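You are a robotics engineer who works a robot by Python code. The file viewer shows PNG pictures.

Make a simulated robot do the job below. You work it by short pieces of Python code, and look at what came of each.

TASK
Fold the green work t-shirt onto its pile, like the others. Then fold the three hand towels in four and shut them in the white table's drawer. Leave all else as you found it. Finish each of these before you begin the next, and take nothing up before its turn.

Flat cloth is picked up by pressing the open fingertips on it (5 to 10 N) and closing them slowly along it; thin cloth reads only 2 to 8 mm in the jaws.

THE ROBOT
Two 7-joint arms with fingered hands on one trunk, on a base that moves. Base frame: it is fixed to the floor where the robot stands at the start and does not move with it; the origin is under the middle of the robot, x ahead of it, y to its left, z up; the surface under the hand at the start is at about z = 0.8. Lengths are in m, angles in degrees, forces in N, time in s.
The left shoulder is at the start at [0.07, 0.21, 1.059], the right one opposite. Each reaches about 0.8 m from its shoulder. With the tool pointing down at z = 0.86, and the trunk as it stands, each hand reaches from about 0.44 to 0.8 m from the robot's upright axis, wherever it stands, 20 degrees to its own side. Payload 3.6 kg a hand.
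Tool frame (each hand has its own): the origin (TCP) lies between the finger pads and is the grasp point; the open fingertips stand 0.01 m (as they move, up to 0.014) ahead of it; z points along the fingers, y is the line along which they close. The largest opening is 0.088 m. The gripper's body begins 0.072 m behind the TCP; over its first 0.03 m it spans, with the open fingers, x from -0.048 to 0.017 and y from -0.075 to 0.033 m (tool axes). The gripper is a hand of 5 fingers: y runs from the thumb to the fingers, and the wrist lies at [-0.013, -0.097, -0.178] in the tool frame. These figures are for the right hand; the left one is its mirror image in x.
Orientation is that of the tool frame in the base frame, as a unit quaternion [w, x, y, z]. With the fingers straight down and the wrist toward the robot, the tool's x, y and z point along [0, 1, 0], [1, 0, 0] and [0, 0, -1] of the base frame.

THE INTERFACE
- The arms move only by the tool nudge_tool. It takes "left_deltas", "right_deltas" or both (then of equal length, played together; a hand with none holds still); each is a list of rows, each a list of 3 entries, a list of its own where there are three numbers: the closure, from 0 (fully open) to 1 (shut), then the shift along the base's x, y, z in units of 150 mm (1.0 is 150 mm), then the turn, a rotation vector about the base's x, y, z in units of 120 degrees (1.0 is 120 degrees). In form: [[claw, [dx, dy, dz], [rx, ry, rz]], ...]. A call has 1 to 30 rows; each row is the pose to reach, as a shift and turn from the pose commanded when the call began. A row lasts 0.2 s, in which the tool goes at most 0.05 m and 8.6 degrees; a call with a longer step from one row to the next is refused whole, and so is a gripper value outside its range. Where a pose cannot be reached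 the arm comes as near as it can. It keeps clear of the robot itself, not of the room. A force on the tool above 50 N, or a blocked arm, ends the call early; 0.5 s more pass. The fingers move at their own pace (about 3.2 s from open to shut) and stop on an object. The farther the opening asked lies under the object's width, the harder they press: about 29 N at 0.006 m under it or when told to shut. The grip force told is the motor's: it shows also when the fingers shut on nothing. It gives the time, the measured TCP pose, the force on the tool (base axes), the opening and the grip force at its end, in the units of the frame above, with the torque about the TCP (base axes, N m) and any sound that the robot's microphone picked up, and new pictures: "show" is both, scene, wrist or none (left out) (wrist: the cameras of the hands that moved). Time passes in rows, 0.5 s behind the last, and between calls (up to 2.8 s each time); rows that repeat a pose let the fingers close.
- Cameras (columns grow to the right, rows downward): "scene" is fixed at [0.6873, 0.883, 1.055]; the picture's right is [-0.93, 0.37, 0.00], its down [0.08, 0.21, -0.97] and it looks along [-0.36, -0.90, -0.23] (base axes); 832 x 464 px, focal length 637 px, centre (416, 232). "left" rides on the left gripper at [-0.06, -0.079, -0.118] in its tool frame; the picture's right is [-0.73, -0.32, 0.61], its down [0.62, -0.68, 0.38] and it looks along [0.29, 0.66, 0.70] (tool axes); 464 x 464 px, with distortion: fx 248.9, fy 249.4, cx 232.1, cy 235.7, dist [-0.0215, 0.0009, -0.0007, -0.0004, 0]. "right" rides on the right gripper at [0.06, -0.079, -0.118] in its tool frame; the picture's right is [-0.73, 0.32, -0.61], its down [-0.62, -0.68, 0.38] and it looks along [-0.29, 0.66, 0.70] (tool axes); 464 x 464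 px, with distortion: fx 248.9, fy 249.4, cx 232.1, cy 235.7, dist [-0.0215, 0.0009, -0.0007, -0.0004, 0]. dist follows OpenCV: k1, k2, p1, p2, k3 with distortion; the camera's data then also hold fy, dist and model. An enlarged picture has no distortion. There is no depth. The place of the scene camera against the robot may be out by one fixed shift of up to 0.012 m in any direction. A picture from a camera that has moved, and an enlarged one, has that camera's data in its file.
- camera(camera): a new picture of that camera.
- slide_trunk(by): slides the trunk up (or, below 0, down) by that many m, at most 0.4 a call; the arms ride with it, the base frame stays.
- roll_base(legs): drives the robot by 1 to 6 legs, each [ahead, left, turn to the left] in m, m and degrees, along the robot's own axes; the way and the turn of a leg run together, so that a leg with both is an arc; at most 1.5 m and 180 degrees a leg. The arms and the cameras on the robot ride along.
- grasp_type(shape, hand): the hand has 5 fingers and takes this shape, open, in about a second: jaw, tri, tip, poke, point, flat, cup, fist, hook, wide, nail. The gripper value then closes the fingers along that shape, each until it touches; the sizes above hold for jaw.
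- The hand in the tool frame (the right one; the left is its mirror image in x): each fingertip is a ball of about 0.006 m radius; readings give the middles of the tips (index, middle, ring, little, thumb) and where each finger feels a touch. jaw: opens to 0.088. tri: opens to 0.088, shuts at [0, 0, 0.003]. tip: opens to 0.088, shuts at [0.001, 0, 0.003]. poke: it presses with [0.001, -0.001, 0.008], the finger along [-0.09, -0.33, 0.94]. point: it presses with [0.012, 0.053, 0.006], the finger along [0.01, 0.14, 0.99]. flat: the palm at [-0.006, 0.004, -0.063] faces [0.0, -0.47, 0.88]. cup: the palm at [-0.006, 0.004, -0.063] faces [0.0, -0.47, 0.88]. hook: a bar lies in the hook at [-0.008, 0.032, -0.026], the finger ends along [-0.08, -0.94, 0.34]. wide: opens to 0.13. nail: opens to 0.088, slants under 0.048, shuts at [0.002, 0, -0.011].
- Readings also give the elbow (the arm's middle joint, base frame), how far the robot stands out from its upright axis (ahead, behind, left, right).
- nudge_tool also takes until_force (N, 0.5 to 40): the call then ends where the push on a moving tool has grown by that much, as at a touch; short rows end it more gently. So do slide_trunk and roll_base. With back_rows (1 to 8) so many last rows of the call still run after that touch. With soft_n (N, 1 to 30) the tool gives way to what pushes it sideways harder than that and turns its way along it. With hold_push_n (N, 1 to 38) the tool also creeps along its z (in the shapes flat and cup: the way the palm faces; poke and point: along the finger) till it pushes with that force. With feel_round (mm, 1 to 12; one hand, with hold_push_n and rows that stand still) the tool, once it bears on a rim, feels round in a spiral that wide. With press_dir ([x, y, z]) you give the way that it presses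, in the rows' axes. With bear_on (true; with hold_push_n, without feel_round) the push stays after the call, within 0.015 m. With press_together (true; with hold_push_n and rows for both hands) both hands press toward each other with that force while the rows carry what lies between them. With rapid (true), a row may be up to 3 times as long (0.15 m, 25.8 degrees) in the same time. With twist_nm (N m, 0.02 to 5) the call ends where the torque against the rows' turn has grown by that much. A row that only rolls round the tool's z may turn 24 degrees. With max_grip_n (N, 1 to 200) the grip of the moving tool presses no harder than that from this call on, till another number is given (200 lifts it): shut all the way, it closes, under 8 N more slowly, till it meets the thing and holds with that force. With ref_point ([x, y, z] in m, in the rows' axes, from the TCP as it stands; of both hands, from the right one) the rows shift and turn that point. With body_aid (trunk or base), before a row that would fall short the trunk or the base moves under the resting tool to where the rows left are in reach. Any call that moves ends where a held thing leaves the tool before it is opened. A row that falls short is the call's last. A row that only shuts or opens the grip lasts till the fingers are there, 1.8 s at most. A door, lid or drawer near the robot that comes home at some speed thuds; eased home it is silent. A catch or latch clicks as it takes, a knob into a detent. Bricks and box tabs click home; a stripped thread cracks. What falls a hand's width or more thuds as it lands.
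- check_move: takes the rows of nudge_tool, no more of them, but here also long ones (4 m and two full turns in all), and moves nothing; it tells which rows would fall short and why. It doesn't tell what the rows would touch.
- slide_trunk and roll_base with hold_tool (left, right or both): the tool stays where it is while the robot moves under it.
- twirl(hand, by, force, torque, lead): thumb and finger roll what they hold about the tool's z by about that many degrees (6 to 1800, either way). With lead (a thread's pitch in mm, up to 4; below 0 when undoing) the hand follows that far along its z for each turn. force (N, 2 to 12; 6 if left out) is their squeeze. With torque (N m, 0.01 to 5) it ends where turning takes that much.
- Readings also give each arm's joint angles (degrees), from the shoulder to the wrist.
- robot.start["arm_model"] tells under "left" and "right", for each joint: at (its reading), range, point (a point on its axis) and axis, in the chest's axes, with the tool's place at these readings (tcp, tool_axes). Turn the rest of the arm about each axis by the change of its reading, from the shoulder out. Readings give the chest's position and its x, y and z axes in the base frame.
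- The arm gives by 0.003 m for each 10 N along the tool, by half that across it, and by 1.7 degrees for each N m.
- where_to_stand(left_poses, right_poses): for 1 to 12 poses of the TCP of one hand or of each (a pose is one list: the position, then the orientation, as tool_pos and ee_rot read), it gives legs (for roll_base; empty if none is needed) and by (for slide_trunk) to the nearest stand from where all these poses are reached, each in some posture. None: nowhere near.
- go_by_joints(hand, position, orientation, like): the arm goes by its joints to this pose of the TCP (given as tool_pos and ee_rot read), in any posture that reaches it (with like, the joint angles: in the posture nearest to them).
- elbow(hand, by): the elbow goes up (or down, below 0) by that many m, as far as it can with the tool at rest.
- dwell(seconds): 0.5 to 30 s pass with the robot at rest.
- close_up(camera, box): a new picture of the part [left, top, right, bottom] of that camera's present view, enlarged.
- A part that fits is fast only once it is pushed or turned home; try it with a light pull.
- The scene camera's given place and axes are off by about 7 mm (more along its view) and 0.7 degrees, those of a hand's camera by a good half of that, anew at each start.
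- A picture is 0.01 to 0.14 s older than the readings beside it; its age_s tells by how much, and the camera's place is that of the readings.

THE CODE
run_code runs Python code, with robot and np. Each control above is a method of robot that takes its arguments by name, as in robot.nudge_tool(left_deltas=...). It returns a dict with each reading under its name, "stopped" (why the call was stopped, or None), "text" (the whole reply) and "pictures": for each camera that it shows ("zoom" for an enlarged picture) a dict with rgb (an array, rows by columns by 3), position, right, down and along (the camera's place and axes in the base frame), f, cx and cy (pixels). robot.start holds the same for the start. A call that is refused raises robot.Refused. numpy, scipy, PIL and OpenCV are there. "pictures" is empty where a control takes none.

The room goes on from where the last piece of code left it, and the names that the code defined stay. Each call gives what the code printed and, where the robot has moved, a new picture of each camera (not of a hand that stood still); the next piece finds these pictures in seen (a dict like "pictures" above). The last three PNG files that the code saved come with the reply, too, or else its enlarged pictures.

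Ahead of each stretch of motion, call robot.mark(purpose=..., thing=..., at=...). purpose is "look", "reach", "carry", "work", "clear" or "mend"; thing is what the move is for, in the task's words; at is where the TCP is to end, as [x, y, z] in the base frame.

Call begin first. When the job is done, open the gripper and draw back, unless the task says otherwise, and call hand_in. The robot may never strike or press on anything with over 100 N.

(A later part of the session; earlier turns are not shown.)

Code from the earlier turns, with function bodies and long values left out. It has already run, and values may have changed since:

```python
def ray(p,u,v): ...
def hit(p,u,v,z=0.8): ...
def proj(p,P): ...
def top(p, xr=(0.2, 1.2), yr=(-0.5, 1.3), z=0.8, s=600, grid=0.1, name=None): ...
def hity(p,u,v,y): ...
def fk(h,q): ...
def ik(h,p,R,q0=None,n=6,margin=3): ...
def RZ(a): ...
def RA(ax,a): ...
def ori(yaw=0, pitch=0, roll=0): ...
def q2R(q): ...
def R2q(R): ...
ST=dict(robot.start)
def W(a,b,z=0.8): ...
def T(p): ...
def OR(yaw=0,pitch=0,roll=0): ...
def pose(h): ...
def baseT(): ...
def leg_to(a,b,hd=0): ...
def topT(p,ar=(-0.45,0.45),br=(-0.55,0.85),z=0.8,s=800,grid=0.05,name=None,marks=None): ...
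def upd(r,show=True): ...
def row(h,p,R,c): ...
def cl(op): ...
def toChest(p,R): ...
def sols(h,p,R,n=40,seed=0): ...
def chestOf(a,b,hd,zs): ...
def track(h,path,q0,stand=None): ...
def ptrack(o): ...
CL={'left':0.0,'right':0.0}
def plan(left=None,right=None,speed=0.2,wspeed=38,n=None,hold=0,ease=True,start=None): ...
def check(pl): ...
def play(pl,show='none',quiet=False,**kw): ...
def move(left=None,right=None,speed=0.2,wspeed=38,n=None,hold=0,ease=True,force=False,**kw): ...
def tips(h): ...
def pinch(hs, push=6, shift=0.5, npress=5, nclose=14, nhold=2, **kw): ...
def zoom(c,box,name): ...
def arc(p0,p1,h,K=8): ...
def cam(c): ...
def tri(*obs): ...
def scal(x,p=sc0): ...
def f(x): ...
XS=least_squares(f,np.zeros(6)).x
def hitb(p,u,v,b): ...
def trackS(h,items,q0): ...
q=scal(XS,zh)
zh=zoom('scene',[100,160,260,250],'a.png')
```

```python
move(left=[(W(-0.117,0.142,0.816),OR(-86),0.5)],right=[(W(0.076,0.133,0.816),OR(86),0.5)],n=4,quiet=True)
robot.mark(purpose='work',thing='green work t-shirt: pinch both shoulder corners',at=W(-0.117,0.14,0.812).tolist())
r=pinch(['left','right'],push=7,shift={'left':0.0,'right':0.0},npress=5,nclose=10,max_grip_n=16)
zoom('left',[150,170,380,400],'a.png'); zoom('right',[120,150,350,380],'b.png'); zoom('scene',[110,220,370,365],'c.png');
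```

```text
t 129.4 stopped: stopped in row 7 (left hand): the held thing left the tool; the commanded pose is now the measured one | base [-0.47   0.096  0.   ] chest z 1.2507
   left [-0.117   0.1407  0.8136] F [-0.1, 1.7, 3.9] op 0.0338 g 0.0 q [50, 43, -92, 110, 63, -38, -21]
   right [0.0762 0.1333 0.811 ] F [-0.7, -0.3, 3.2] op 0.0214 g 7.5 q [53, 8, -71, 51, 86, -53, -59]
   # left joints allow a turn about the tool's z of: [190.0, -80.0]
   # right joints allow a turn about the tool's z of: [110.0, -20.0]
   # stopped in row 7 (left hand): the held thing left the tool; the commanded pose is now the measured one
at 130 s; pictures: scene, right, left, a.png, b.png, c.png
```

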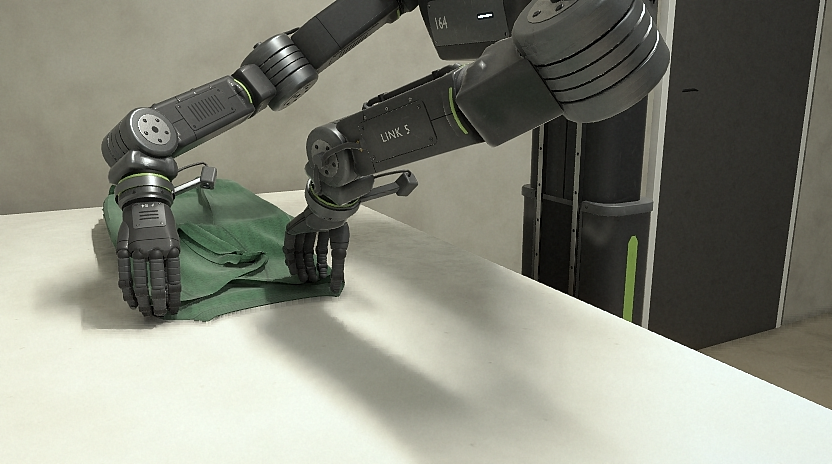

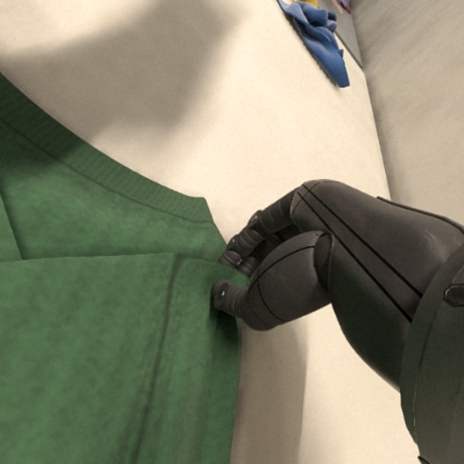

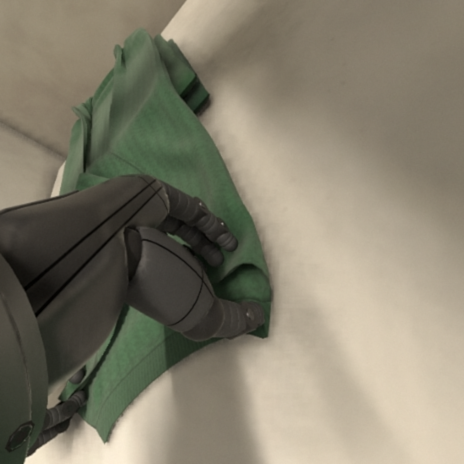

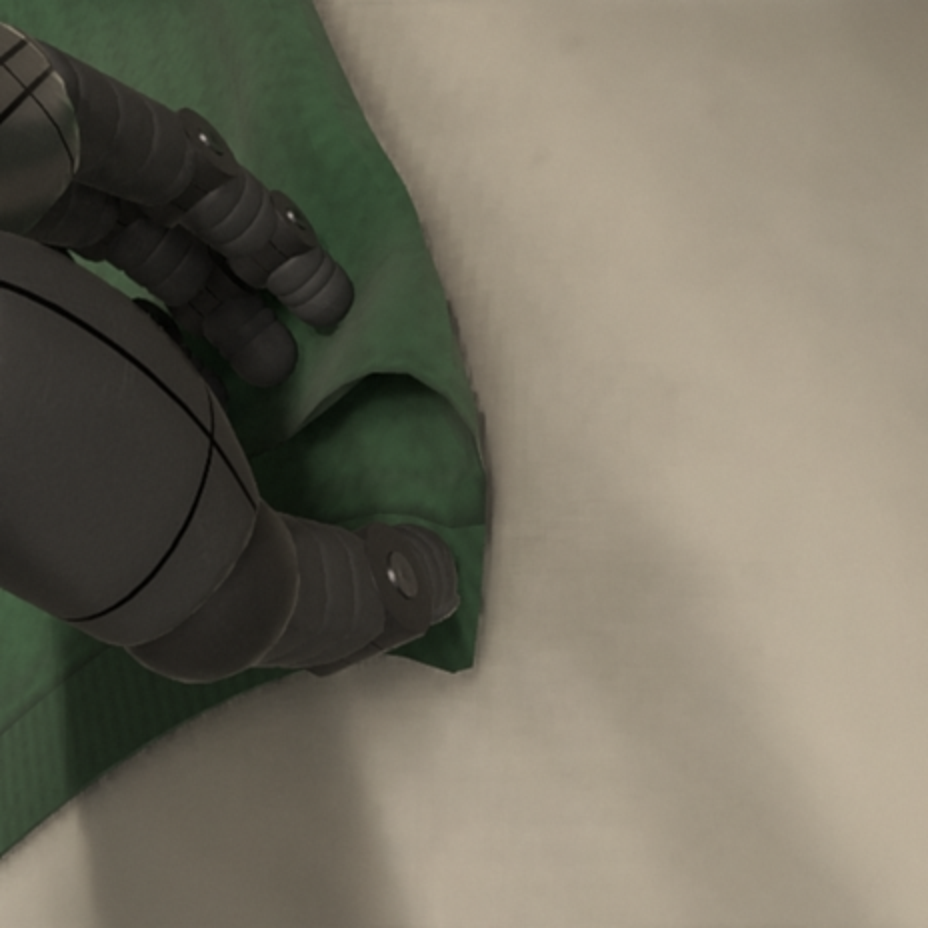

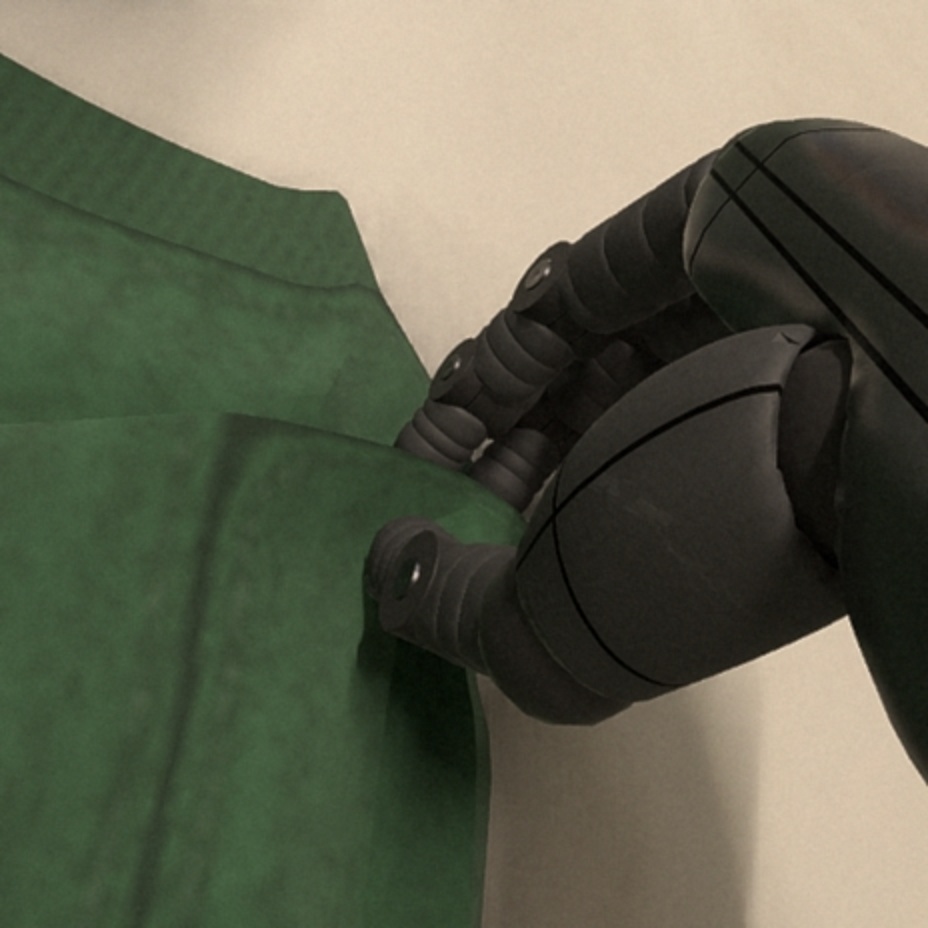

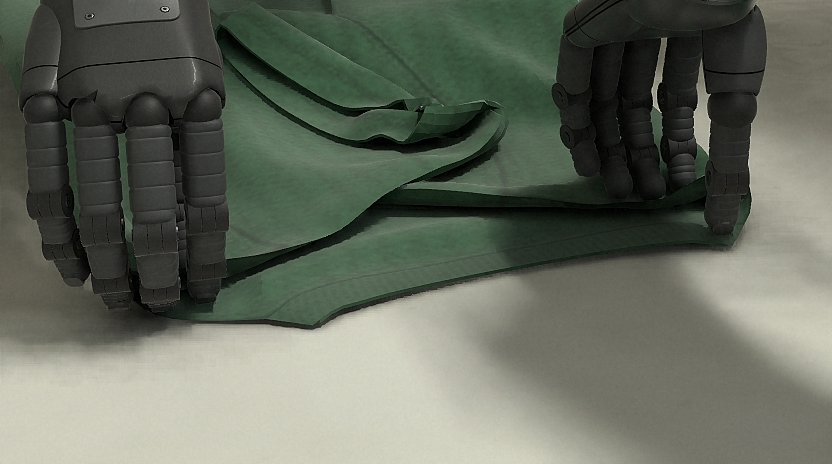

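```python
for h in ('left','right'): CL[h]=cl(ST[h+'_opening'])
r=pinch(['left','right'],push=7,shift=0.0,npress=3,nclose=8,nhold=3,max_grip_n=20)
print(ST['left_fingertips'],ST['right_fingertips'])
zoom('left',[150,170,380,400],'a.png'); zoom('right',[120,150,350,380],'b.png'); zoom('scene',[110,220,370,365],'c.png');
```

```text
t 131.0 stopped: stopped in row 1 (left hand): the held thing left the tool; the commanded pose is now the measured one | base [-0.47   0.095  0.   ] chest z 1.2506
   left [-0.1166  0.1398  0.8131] F [0.0, 1.8, 3.7] op 0.034 g 0.1 q [49, 43, -92, 110, 64, -38, -21]
   right [0.0776 0.1346 0.8135] F [-0.2, 1.0, 4.2] op 0.0223 g 0.0 q [54, 8, -71, 51, 86, -53, -59]
   # left joints allow a turn about the tool's z of: [200.0, -80.0]
   # right joints allow a turn about the tool's z of: [110.0, -20.0]
   # stopped in row 1 (left hand): the held thing left the tool; the commanded pose is now the measured one
[[-0.0048, 0.0241, 0.0031], [0.0089, 0.0239, 0.003], [0.0238, 0.022, 0.0001], [0.0357, 0.0249, -0.01], [-0.0006, -0.0229, 0.0026]] [[0.005, 0.0181, 0.0028], [-0.0086, 0.0159, 0.0025], [-0.0236, 0.0177, 0.0006], [-0.036, 0.0188, -0.0097], [-0.0003, -0.0203, 0.0031]]
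at 131 s; pictures: scene, right, a.png, b.png, c.png
```

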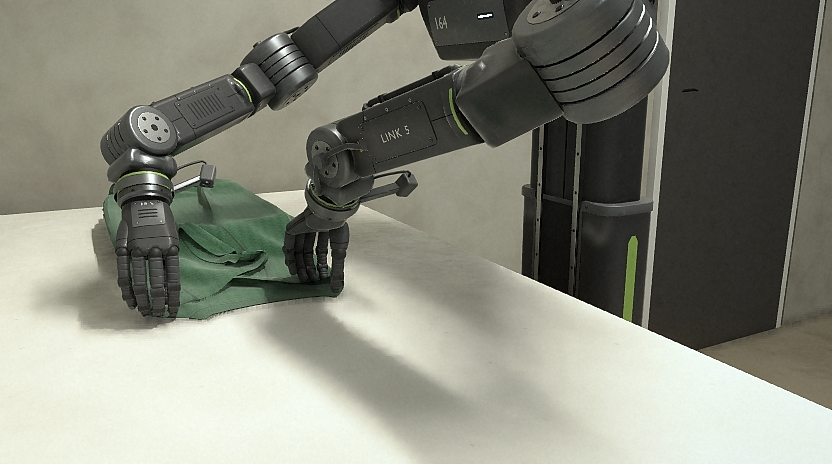

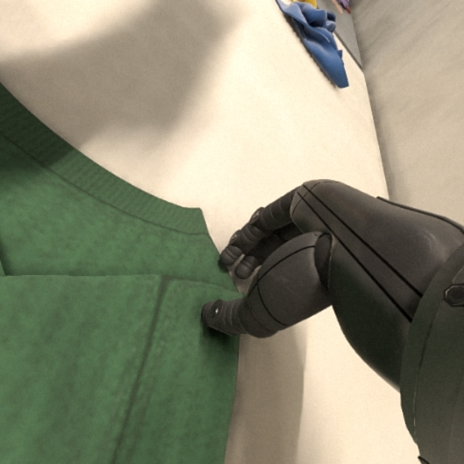

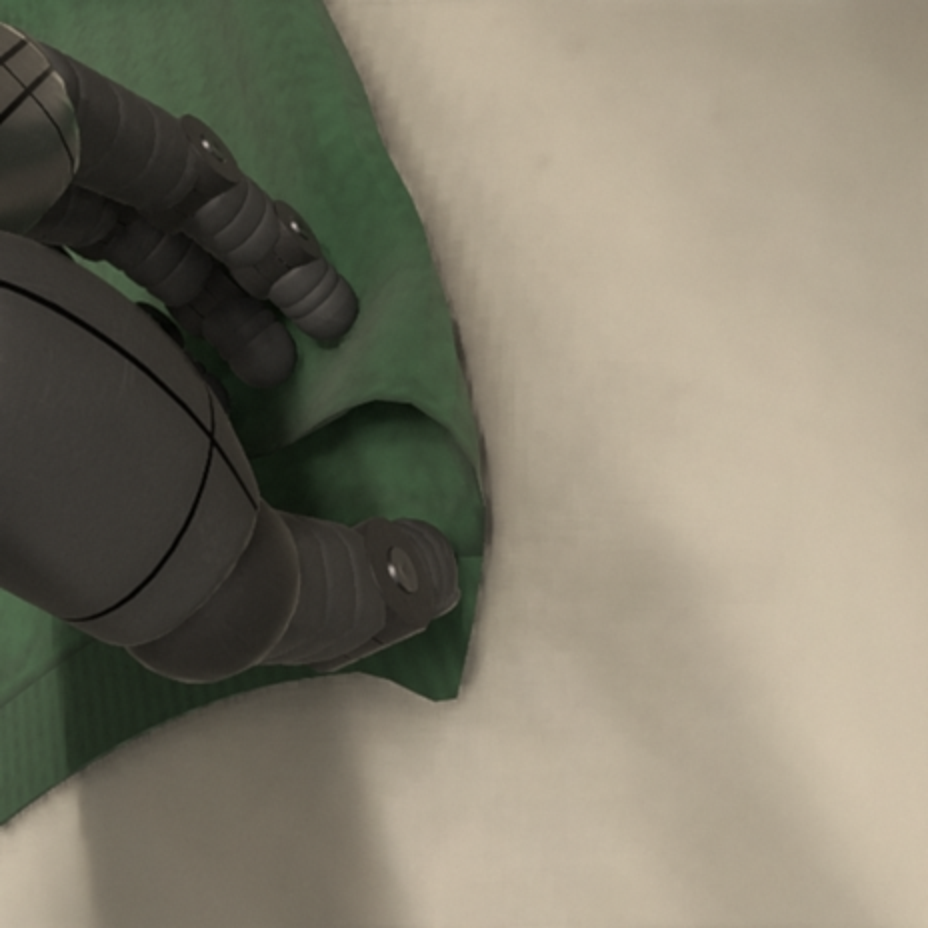

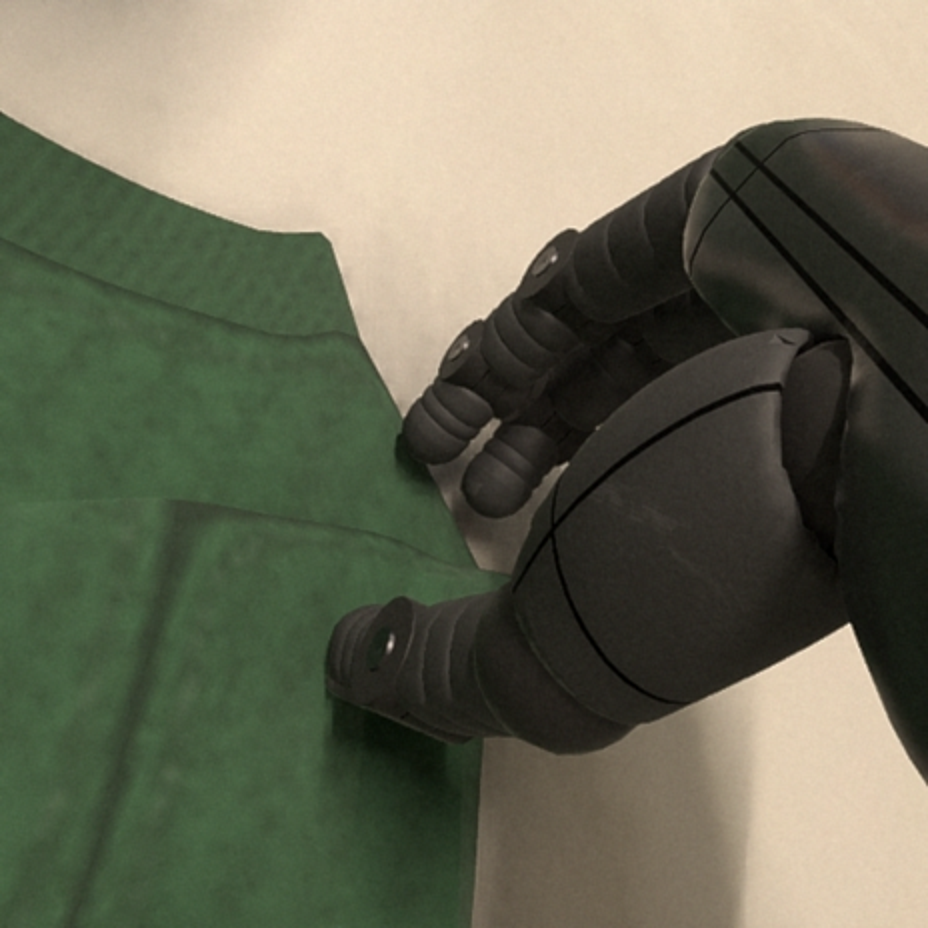

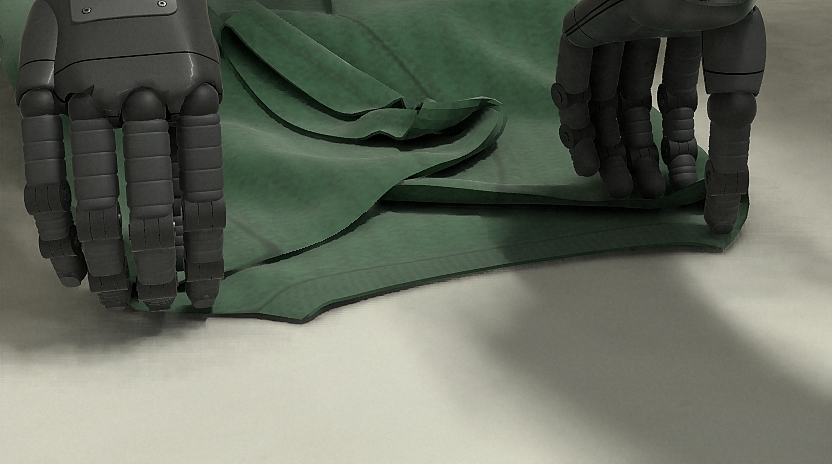

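```python
pR=cam('right'); print('edge',[T(hit(pR,u,v,0.804)).round(3) for u,v in [(219,257),(239,291),(208,233)]])
for h in ('left','right'): CL[h]=cl(ST[h+'_opening'])
robot.mark(purpose='mend',thing='green work t-shirt: pinch the shoulder corners anew',at=W(-0.117,0.138,0.812).tolist())
r=move(left=[(W(-0.117,0.139,0.821),OR(-86),0.55),(W(-0.116,0.137,0.817),OR(-86),0.48)],right=[(W(0.076,0.128,0.822),OR(86),0.6),(W(0.073,0.114,0.817),OR(86),0.48)],n=5,ease=False,max_grip_n=200)
if not r['stopped']:
    r=pinch(['left','right'],push=7,shift=0.0,npress=5,nclose=10,nhold=3)
zoom('left',[150,170,380,400],'a.png'); zoom('right',[120,150,350,380],'b.png'); zoom('scene',[110,220,370,365],'c.png');
```

```text
edge [array([0.07 , 0.153, 0.804]), array([0.093, 0.139, 0.804]), array([0.056, 0.163, 0.804])]
t 133.0 stopped: None | base [-0.47   0.095  0.   ] chest z 1.2507
   left [-0.1165  0.1375  0.816 ] F [-0.1, 0.4, -0.3] op 0.0449 g 0.0 q [50, 43, -92, 110, 62, -39, -19]
   right [0.0725 0.1133 0.815 ] F [0.2, 0.0, 0.2] op 0.0449 g 0.1 q [53, 12, -71, 56, 86, -54, -58]
   # left joints allow a turn about the tool's z of: [190.0, -110.0]
   # right joints allow a turn about the tool's z of: [100.0, -30.0]
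t 139.6 stopped: None | base [-0.47   0.095  0.   ] chest z 1.2507
   left [-0.116   0.1354  0.8126] F [1.1, -2.4, 7.6] op 0.0041 g 29.4 q [49, 42, -92, 109, 63, -38, -20]
   right [0.0715 0.1133 0.811 ] F [-2.1, -0.6, 8.7] op 0.0087 g 28.4 q [52, 12, -70, 54, 86, -54, -59]
   # left joints allow a turn about the tool's z of: [190.0, -80.0]
   # right joints allow a turn about the tool's z of: [110.0, -20.0]
at 140 s; pictures: scene, right, left, a.png, b.png, c.png
```

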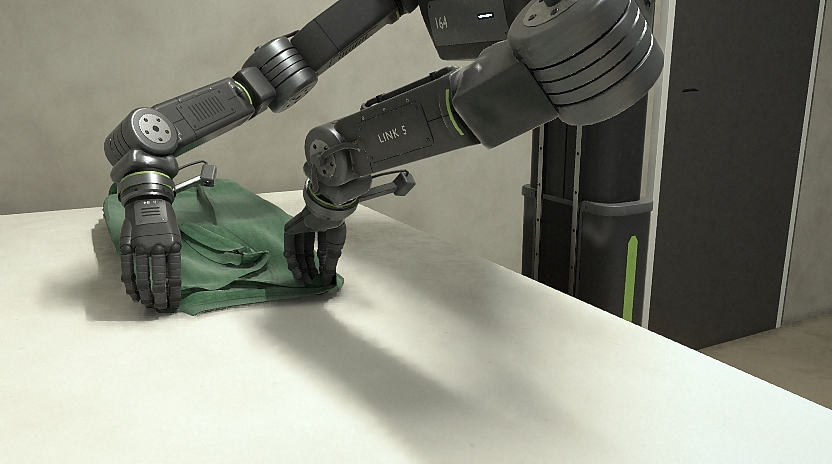

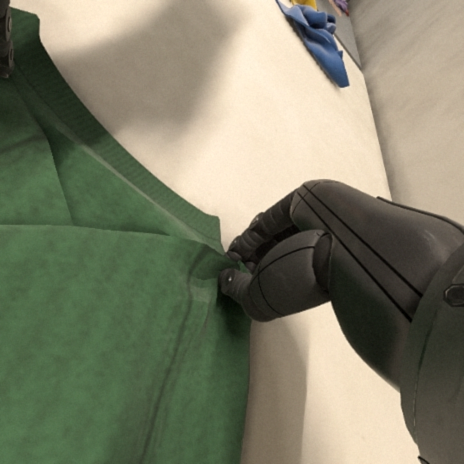

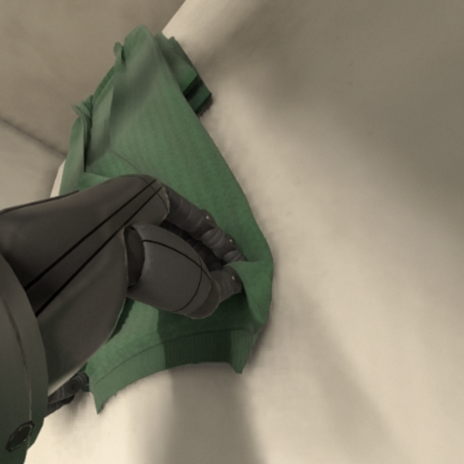

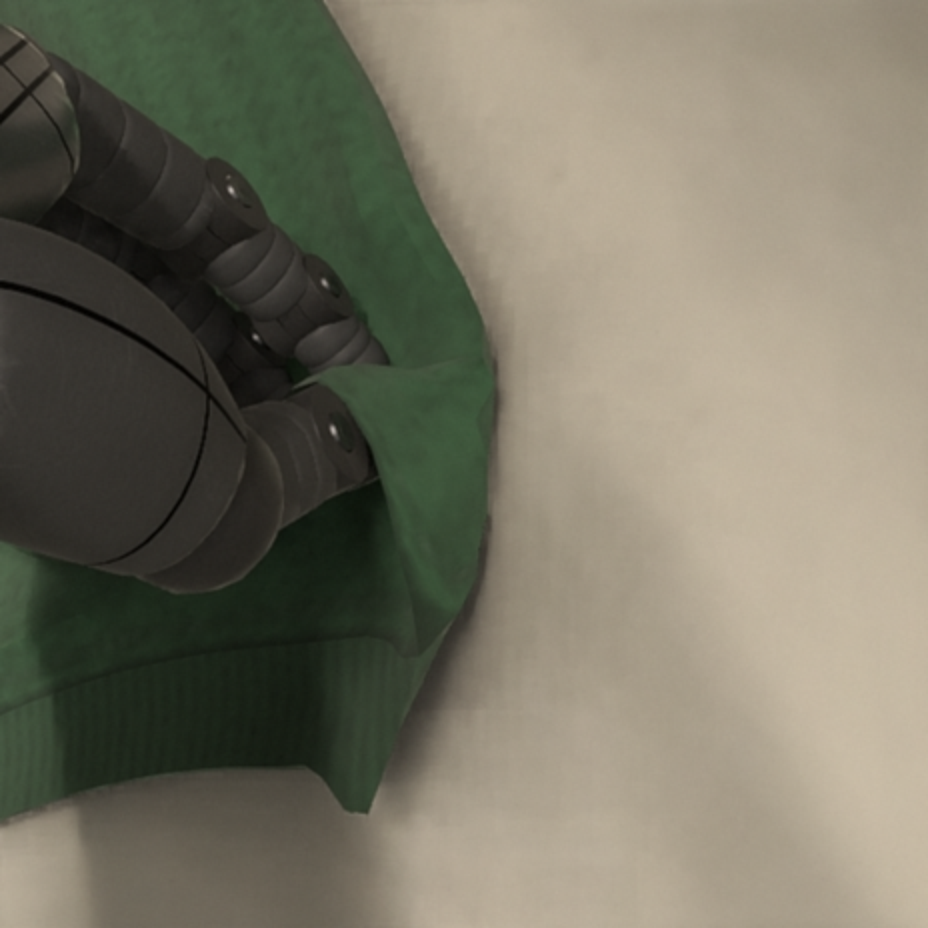

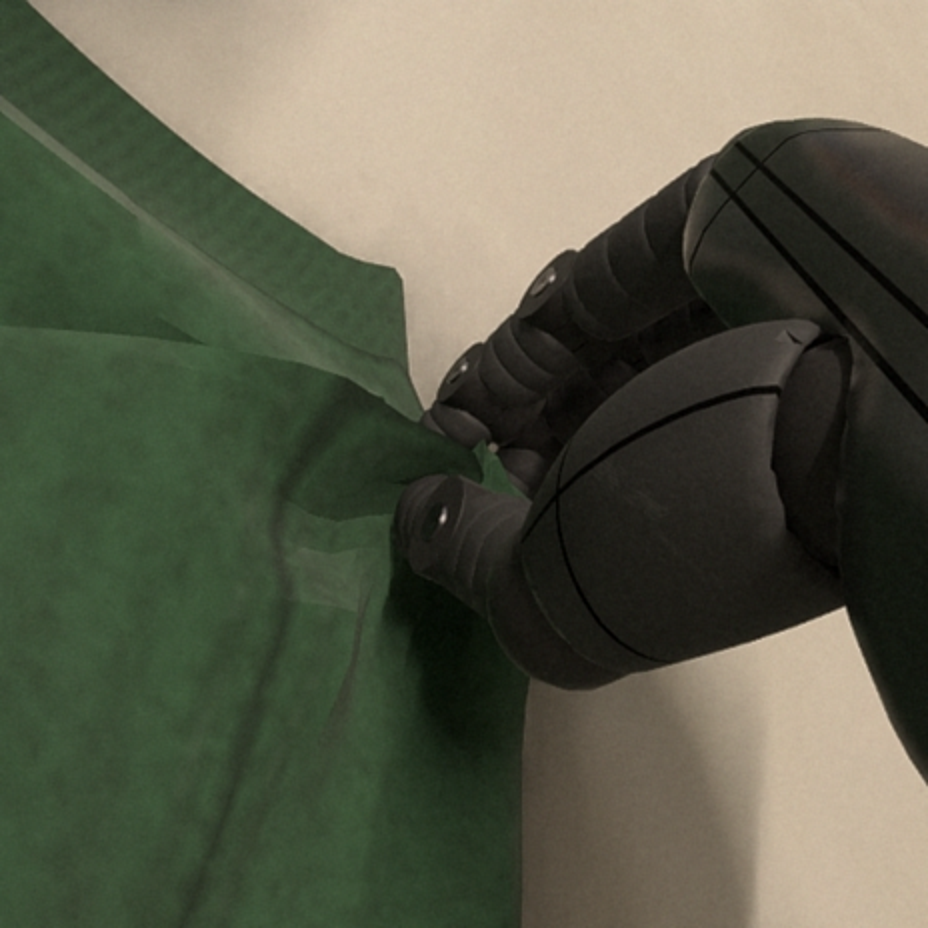

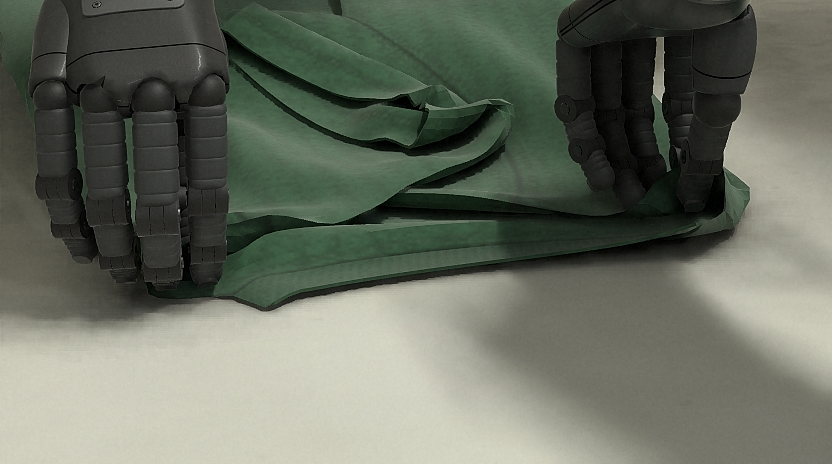

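```python
robot.mark(purpose='work',thing='green work t-shirt: draw it back square on the pile',at=W(-0.118,0.195,0.86).tolist())
r=move(left=[(W(-0.117,0.15,0.84),OR(-86),1),(W(-0.118,0.195,0.86),OR(-86),1)],right=[(W(0.072,0.13,0.84),OR(86),1),(W(0.073,0.18,0.86),OR(84),1)],speed=0.08)
zoom('left',[130,0,400,400],'a.png'); zoom('scene',[80,170,420,360],'c.png');
topT(cam('left'),ar=(-0.3,0.3),br=(-0.6,0.3),z=0.845,s=1100,name='b.png');
```

```text
t 141.8 stopped: None | base [-0.47   0.095  0.   ] chest z 1.2506
   left [-0.1182  0.197   0.8575] F [0.1, 0.1, -0.4] op 0.0031 g 28.9 q [53, 55, -90, 118, 73, -40, -27]
   right [0.0741 0.1802 0.8564] F [0.0, -1.3, -0.6] op 0.008 g 28.9 q [56, 5, -71, 56, 80, -54, -47]
   # left joints allow a turn about the tool's z of: [210.0, -70.0]
   # right joints allow a turn about the tool's z of: [90.0, -20.0]
at 142 s; pictures: scene, right, left, a.png, c.png, b.png
```

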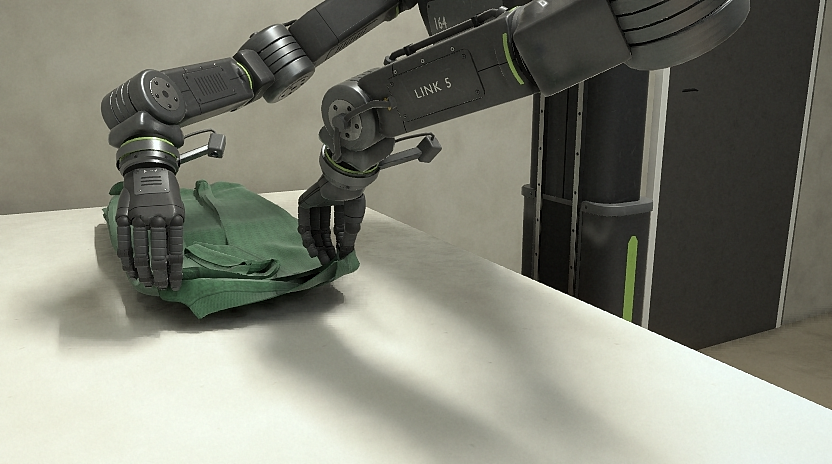

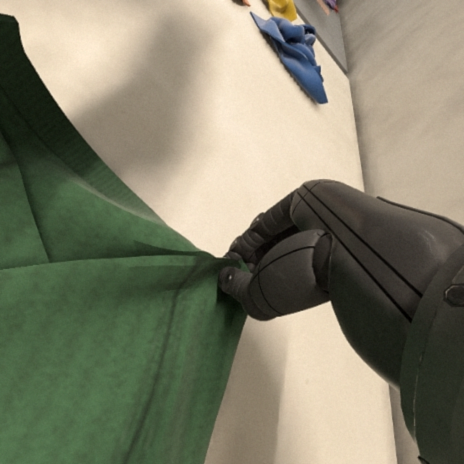

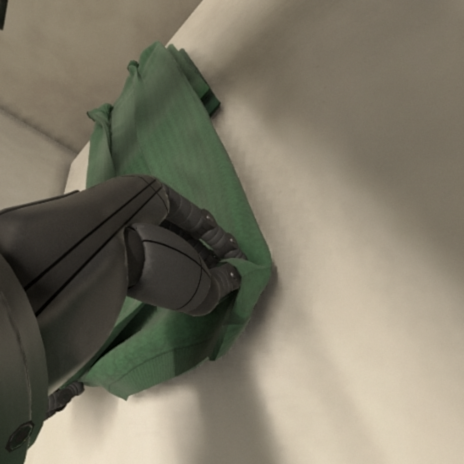

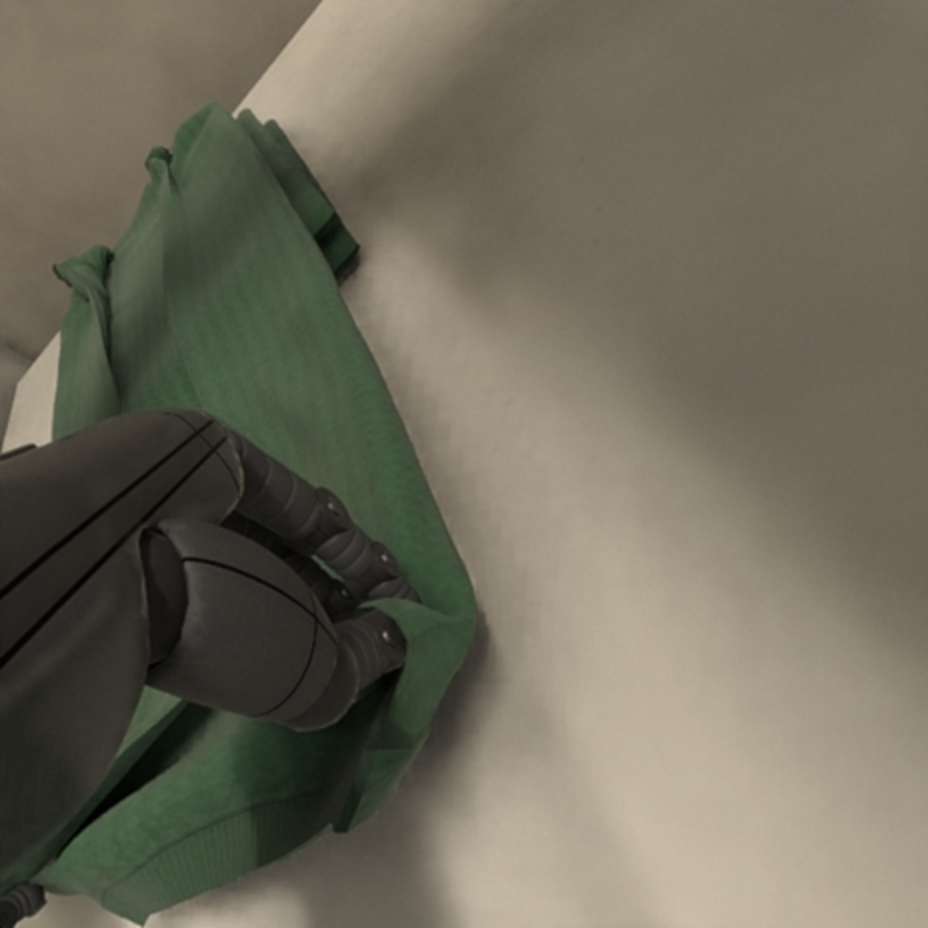

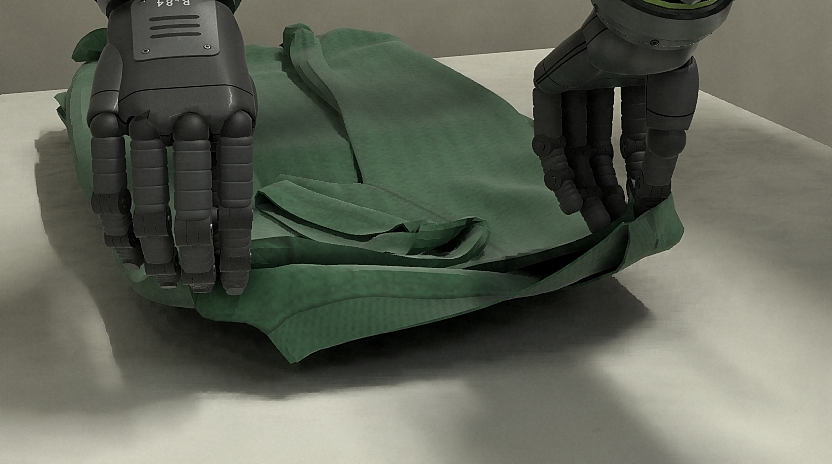

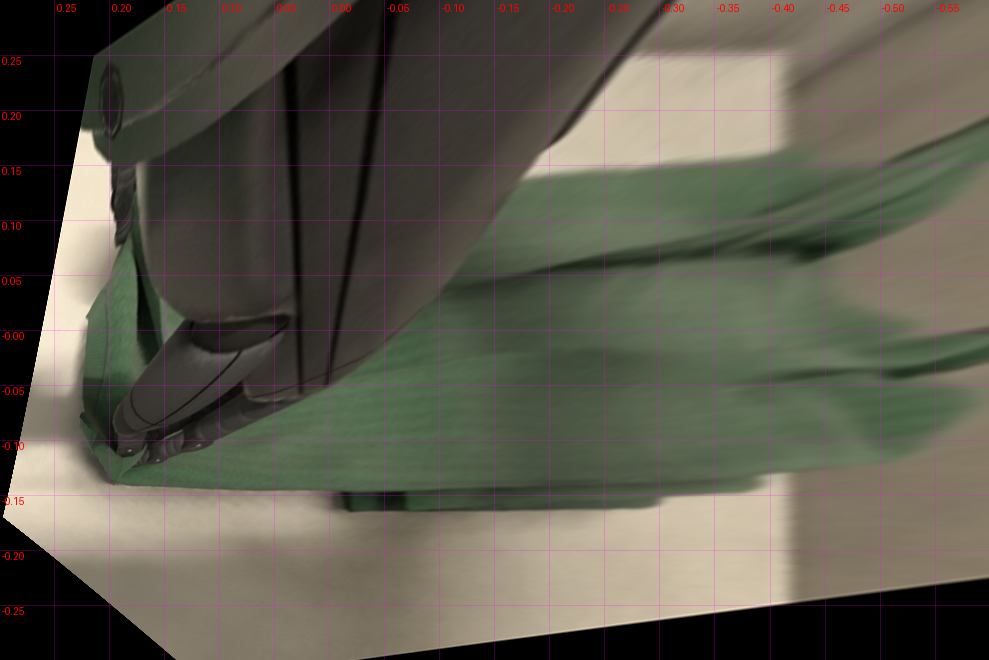

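```python
robot.mark(purpose='work',thing='green work t-shirt: fold it in half onto its pile',at=W(-0.108,-0.372,0.9).tolist())
move(left=[(W(-0.12,0.17,0.93),OR(-86,-3),1),(W(-0.12,0.115,1.0),OR(-86,-10),1),(W(-0.12,0.05,1.04),OR(-86,-18),1)],
     right=[(W(0.075,0.155,0.93),OR(84,3),1),(W(0.076,0.105,0.995),OR(84,7),1),(W(0.077,0.05,1.03),OR(84,12),1)],speed=0.17,quiet=True)
upd(robot.roll_base(legs=[leg_to(-0.465,-0.225)]))
pl=plan(left=[(W(-0.112,-0.325,0.99),OR(-86,-28),1),(W(-0.108,-0.36,0.94),OR(-86,-36),1),(W(-0.106,-0.368,0.905),OR(-86,-40),1)],
        right=[(W(0.086,-0.315,0.985),OR(84,18),1),(W(0.09,-0.347,0.94),OR(84,22),1),(W(0.092,-0.355,0.905),OR(84,25),1)],speed=0.14)
ok=check(pl); print(ok)
if ok: play(pl)
zoom('scene',[80,130,400,310],'c.png');
```

```text
t 147.9 stopped: None | base [-0.467 -0.227 -0.2  ] chest z 1.2521
   left [-0.1151 -0.2723  1.0392] F [0.0, 1.7, -0.6] op 0.002 g 28.7 q [91, 19, -93, 118, 85, -69, 14]
   right [ 0.0816 -0.2726  1.0295] F [-0.3, 0.4, -0.3] op 0.0078 g 29.6 q [61, 33, -57, 86, 96, -65, -44]
True
t 150.6 stopped: None | base [-0.467 -0.227 -0.2  ] chest z 1.252
   left [-0.1063 -0.3677  0.9052] F [0.4, 1.6, -0.6] op 0.0019 g 28.6 q [77, -15, -105, 74, 81, -79, 6]
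   right [ 0.0911 -0.3546  0.9046] F [0.2, 0.2, -0.3] op 0.0078 g 29.3 q [44, 34, -47, 65, 113, -66, -83]
   # left joints allow a turn about the tool's z of: [30.0, -40.0]
   # right joints allow a turn about the tool's z of: [40.0, -20.0]
at 151 s; pictures: scene, right, left, c.png
```

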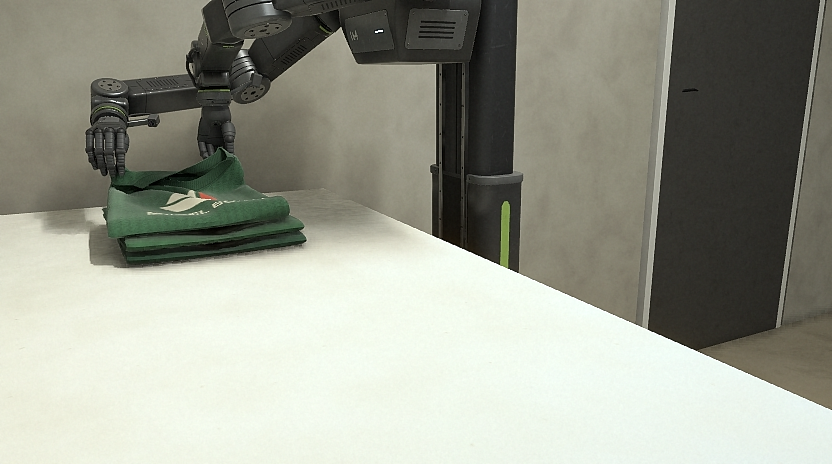

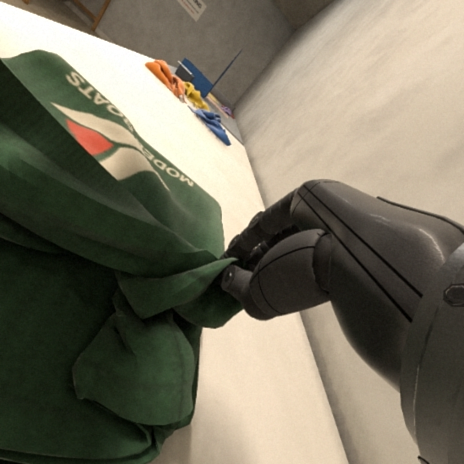

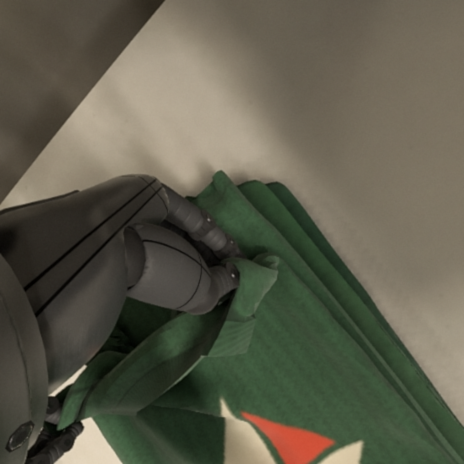

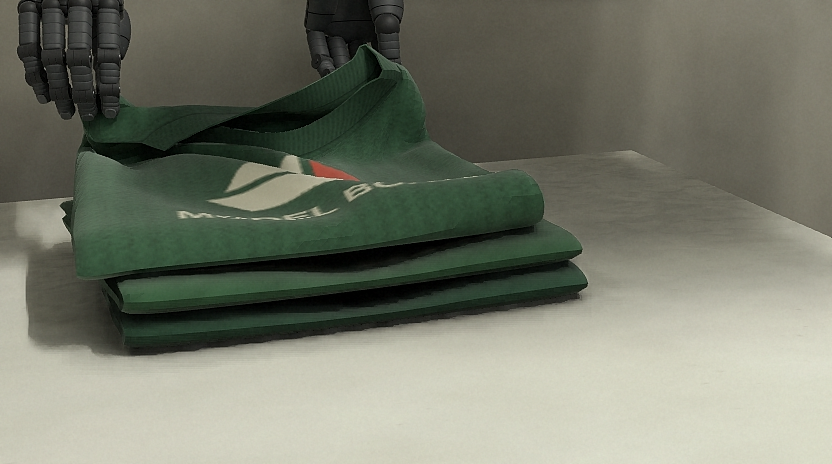

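```python
topT(seen['left'],ar=(-0.25,0.25),br=(-0.55,-0.05),z=0.85,s=1600,name='a.png',marks=list(tips('left'))+list(tips('right')))
zs_=zoom('scene',[90,140,320,270],'b.png'); q=scal(XS,zs_)
for nm,u,v in [('fold far low',75,345),('fold near low',715,265),('fold near top',700,205),('pile far',140,375),('pile near',772,305)]:
    print(nm,[hitb(q,u,v,b).round(3) for b in (-0.05,-0.09,-0.13)])
topT(seen['right'],ar=(-0.25,0.25),br=(-0.55,0.05),z=0.865,s=1400,name='c.png',marks=list(tips('left'))+list(tips('right')));
```

```text
fold far low [array([ 0.131, -0.05 ,  0.856]), array([ 0.13 , -0.09 ,  0.848]), array([ 0.13 , -0.13 ,  0.839])]
fold near low [array([-0.118, -0.05 ,  0.864]), array([-0.129, -0.09 ,  0.855]), array([-0.14 , -0.13 ,  0.847])]
fold near top [array([-0.112, -0.05 ,  0.89 ]), array([-0.124, -0.09 ,  0.883]), array([-0.135, -0.13 ,  0.875])]
pile far [array([ 0.11 , -0.05 ,  0.842]), array([ 0.108, -0.09 ,  0.833]), array([ 0.107, -0.13 ,  0.823])]
pile near [array([-0.142, -0.05 ,  0.843]), array([-0.154, -0.09 ,  0.834]), array([-0.167, -0.13 ,  0.825])]
at 155 s; pictures: a.png, b.png, c.png
```

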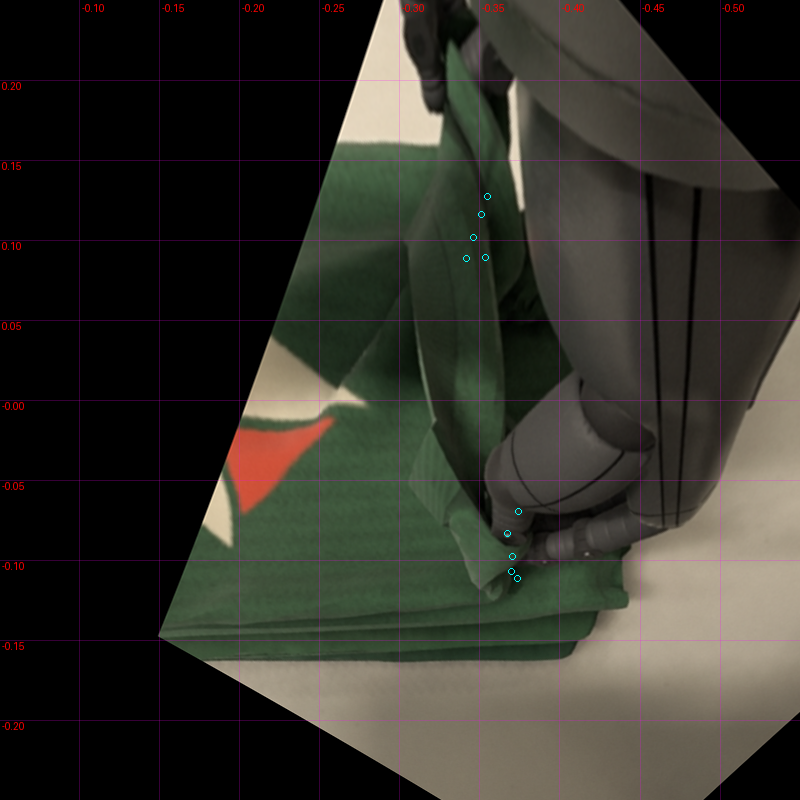

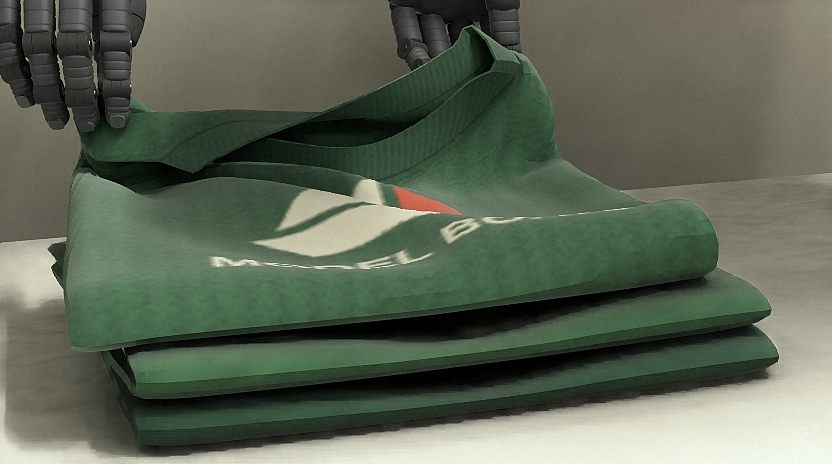

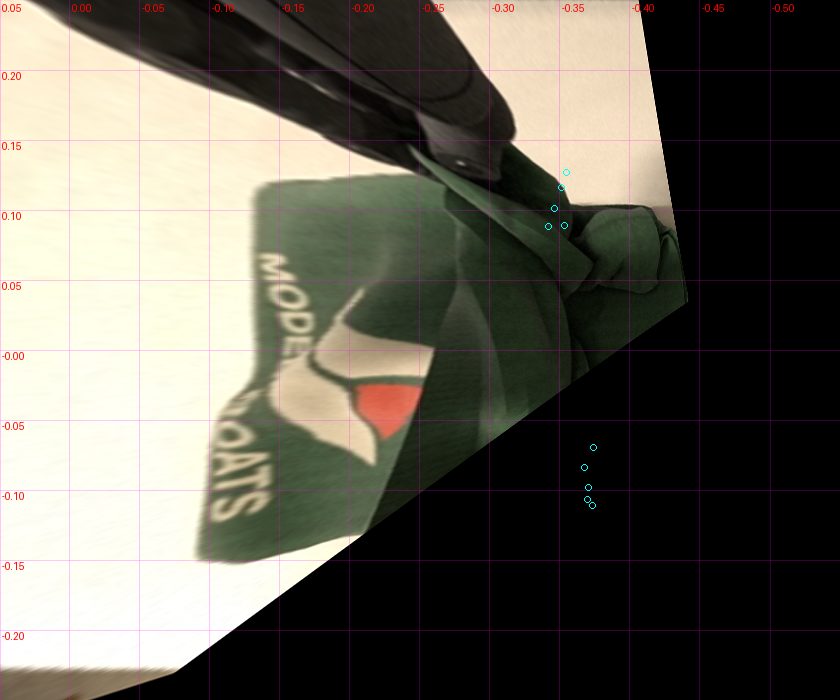

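```python
r=move(left=[(W(-0.11,-0.385,0.885),OR(-86,-36),1)],right=[(W(0.092,-0.378,0.892),OR(84,25),1)],n=5,quiet=True)
print(ST['left_wrist_force'],ST['right_wrist_force'])
robot.mark(purpose='clear',thing='green work t-shirt',at=W(-0.11,-0.44,0.93).tolist())
r=move(left=[(W(-0.11,-0.40,0.887),OR(-86,-30),0.6)],right=[(W(0.092,-0.395,0.894),OR(84,22),0.6)],n=8,ease=False)
zoom('scene',[90,130,320,260],'b.png');
```

```text
[0.7, 1.7, -0.5] [-0.1, 1.0, 0.0]
t 161.0 stopped: None | base [-0.467 -0.227 -0.2  ] chest z 1.2513
   left [-0.1102 -0.3997  0.8866] F [0.1, 1.6, -0.7] op 0.0342 g 0.1 q [70, -14, -100, 74, 72, -73, 5]
   right [ 0.0926 -0.395   0.8941] F [-0.1, 0.5, -0.6] op 0.0343 g 0.0 q [44, 35, -46, 61, 112, -69, -86]
   # left joints allow a turn about the tool's z of: [30.0, -40.0]
   # right joints allow a turn about the tool's z of: [50.0, -20.0]
at 161 s; pictures: scene, right, left, b.png
```

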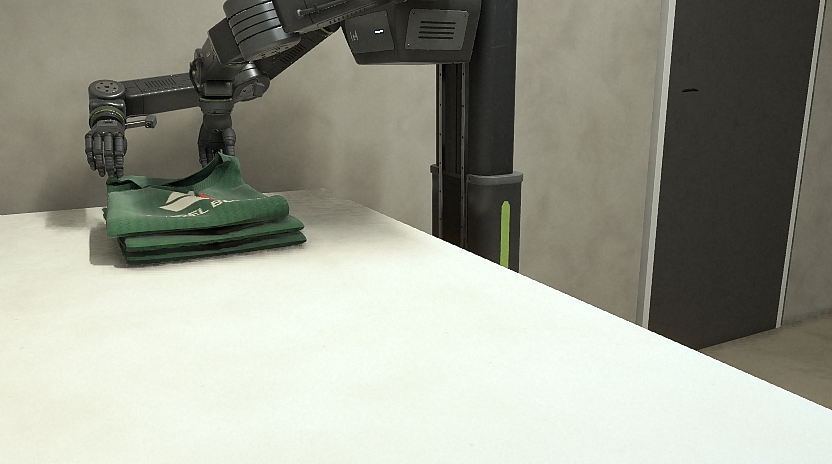

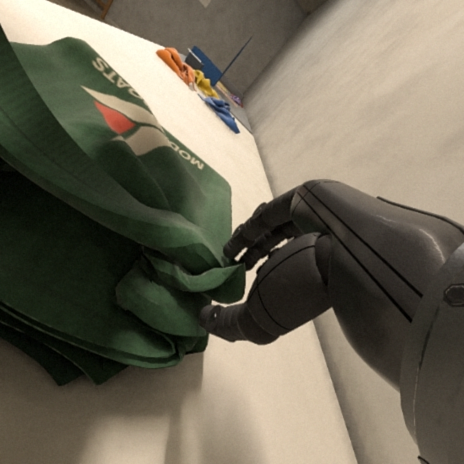

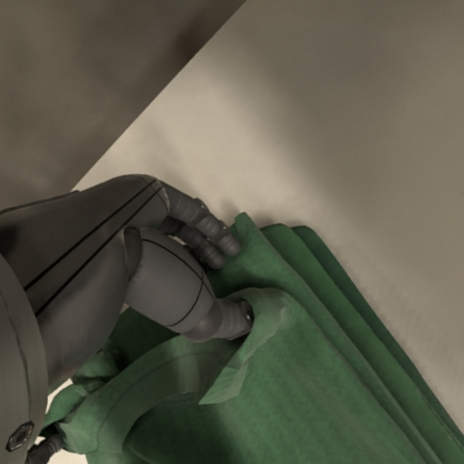

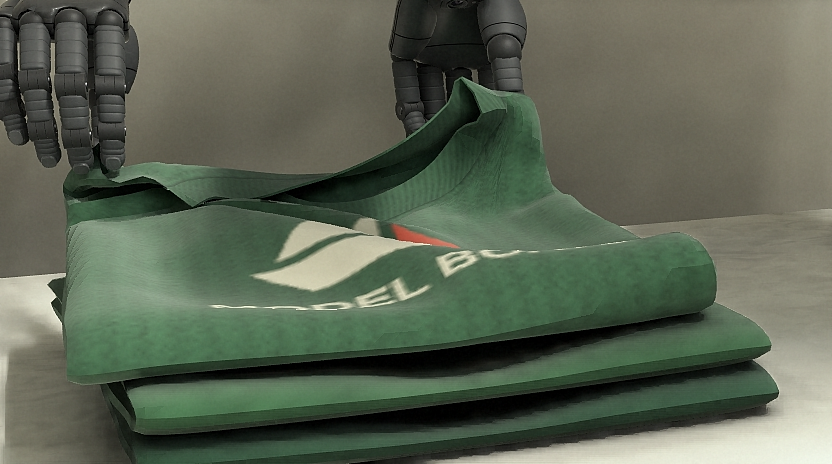

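```python
r=move(left=[(W(-0.112,-0.435,0.885),OR(-86,-20),0.6),(W(-0.114,-0.475,0.888),OR(-84,-10),0.6),(W(-0.125,-0.485,0.93),OR(-82,-4),0.6),(W(-0.15,-0.42,0.98),OR(-80,0),0.6)],
       right=[(W(0.092,-0.43,0.89),OR(84,18),0.6),(W(0.092,-0.47,0.892),OR(84,14),0.6),(W(0.09,-0.485,0.93),OR(82,8),0.6),(W(0.08,-0.47,0.98),OR(80,0),0.6)],speed=0.1)
zoom('scene',[90,140,320,270],'b.png');
topT(cam('right'),ar=(-0.25,0.25),br=(-0.55,0.05),z=0.865,s=1400,name='c.png');
```

```text
t 164.0 stopped: None | base [-0.467 -0.227 -0.2  ] chest z 1.252
   left [-0.1496 -0.4198  0.9801] F [0.0, -0.2, 0.0] op 0.0343 g 0.1 q [65, 2, -87, 108, 51, -66, 25]
   right [ 0.0795 -0.4698  0.9802] F [0.1, -0.2, -0.2] op 0.0343 g 0.0 q [61, 52, -62, 80, 104, -71, -61]
   # left joints allow a turn about the tool's z of: [100.0, -70.0]
   # right joints allow a turn about the tool's z of: [100.0, -30.0]
   # the right forearm leant on something, up to 12 N
at 164 s; pictures: scene, right, left, b.png, c.png
```

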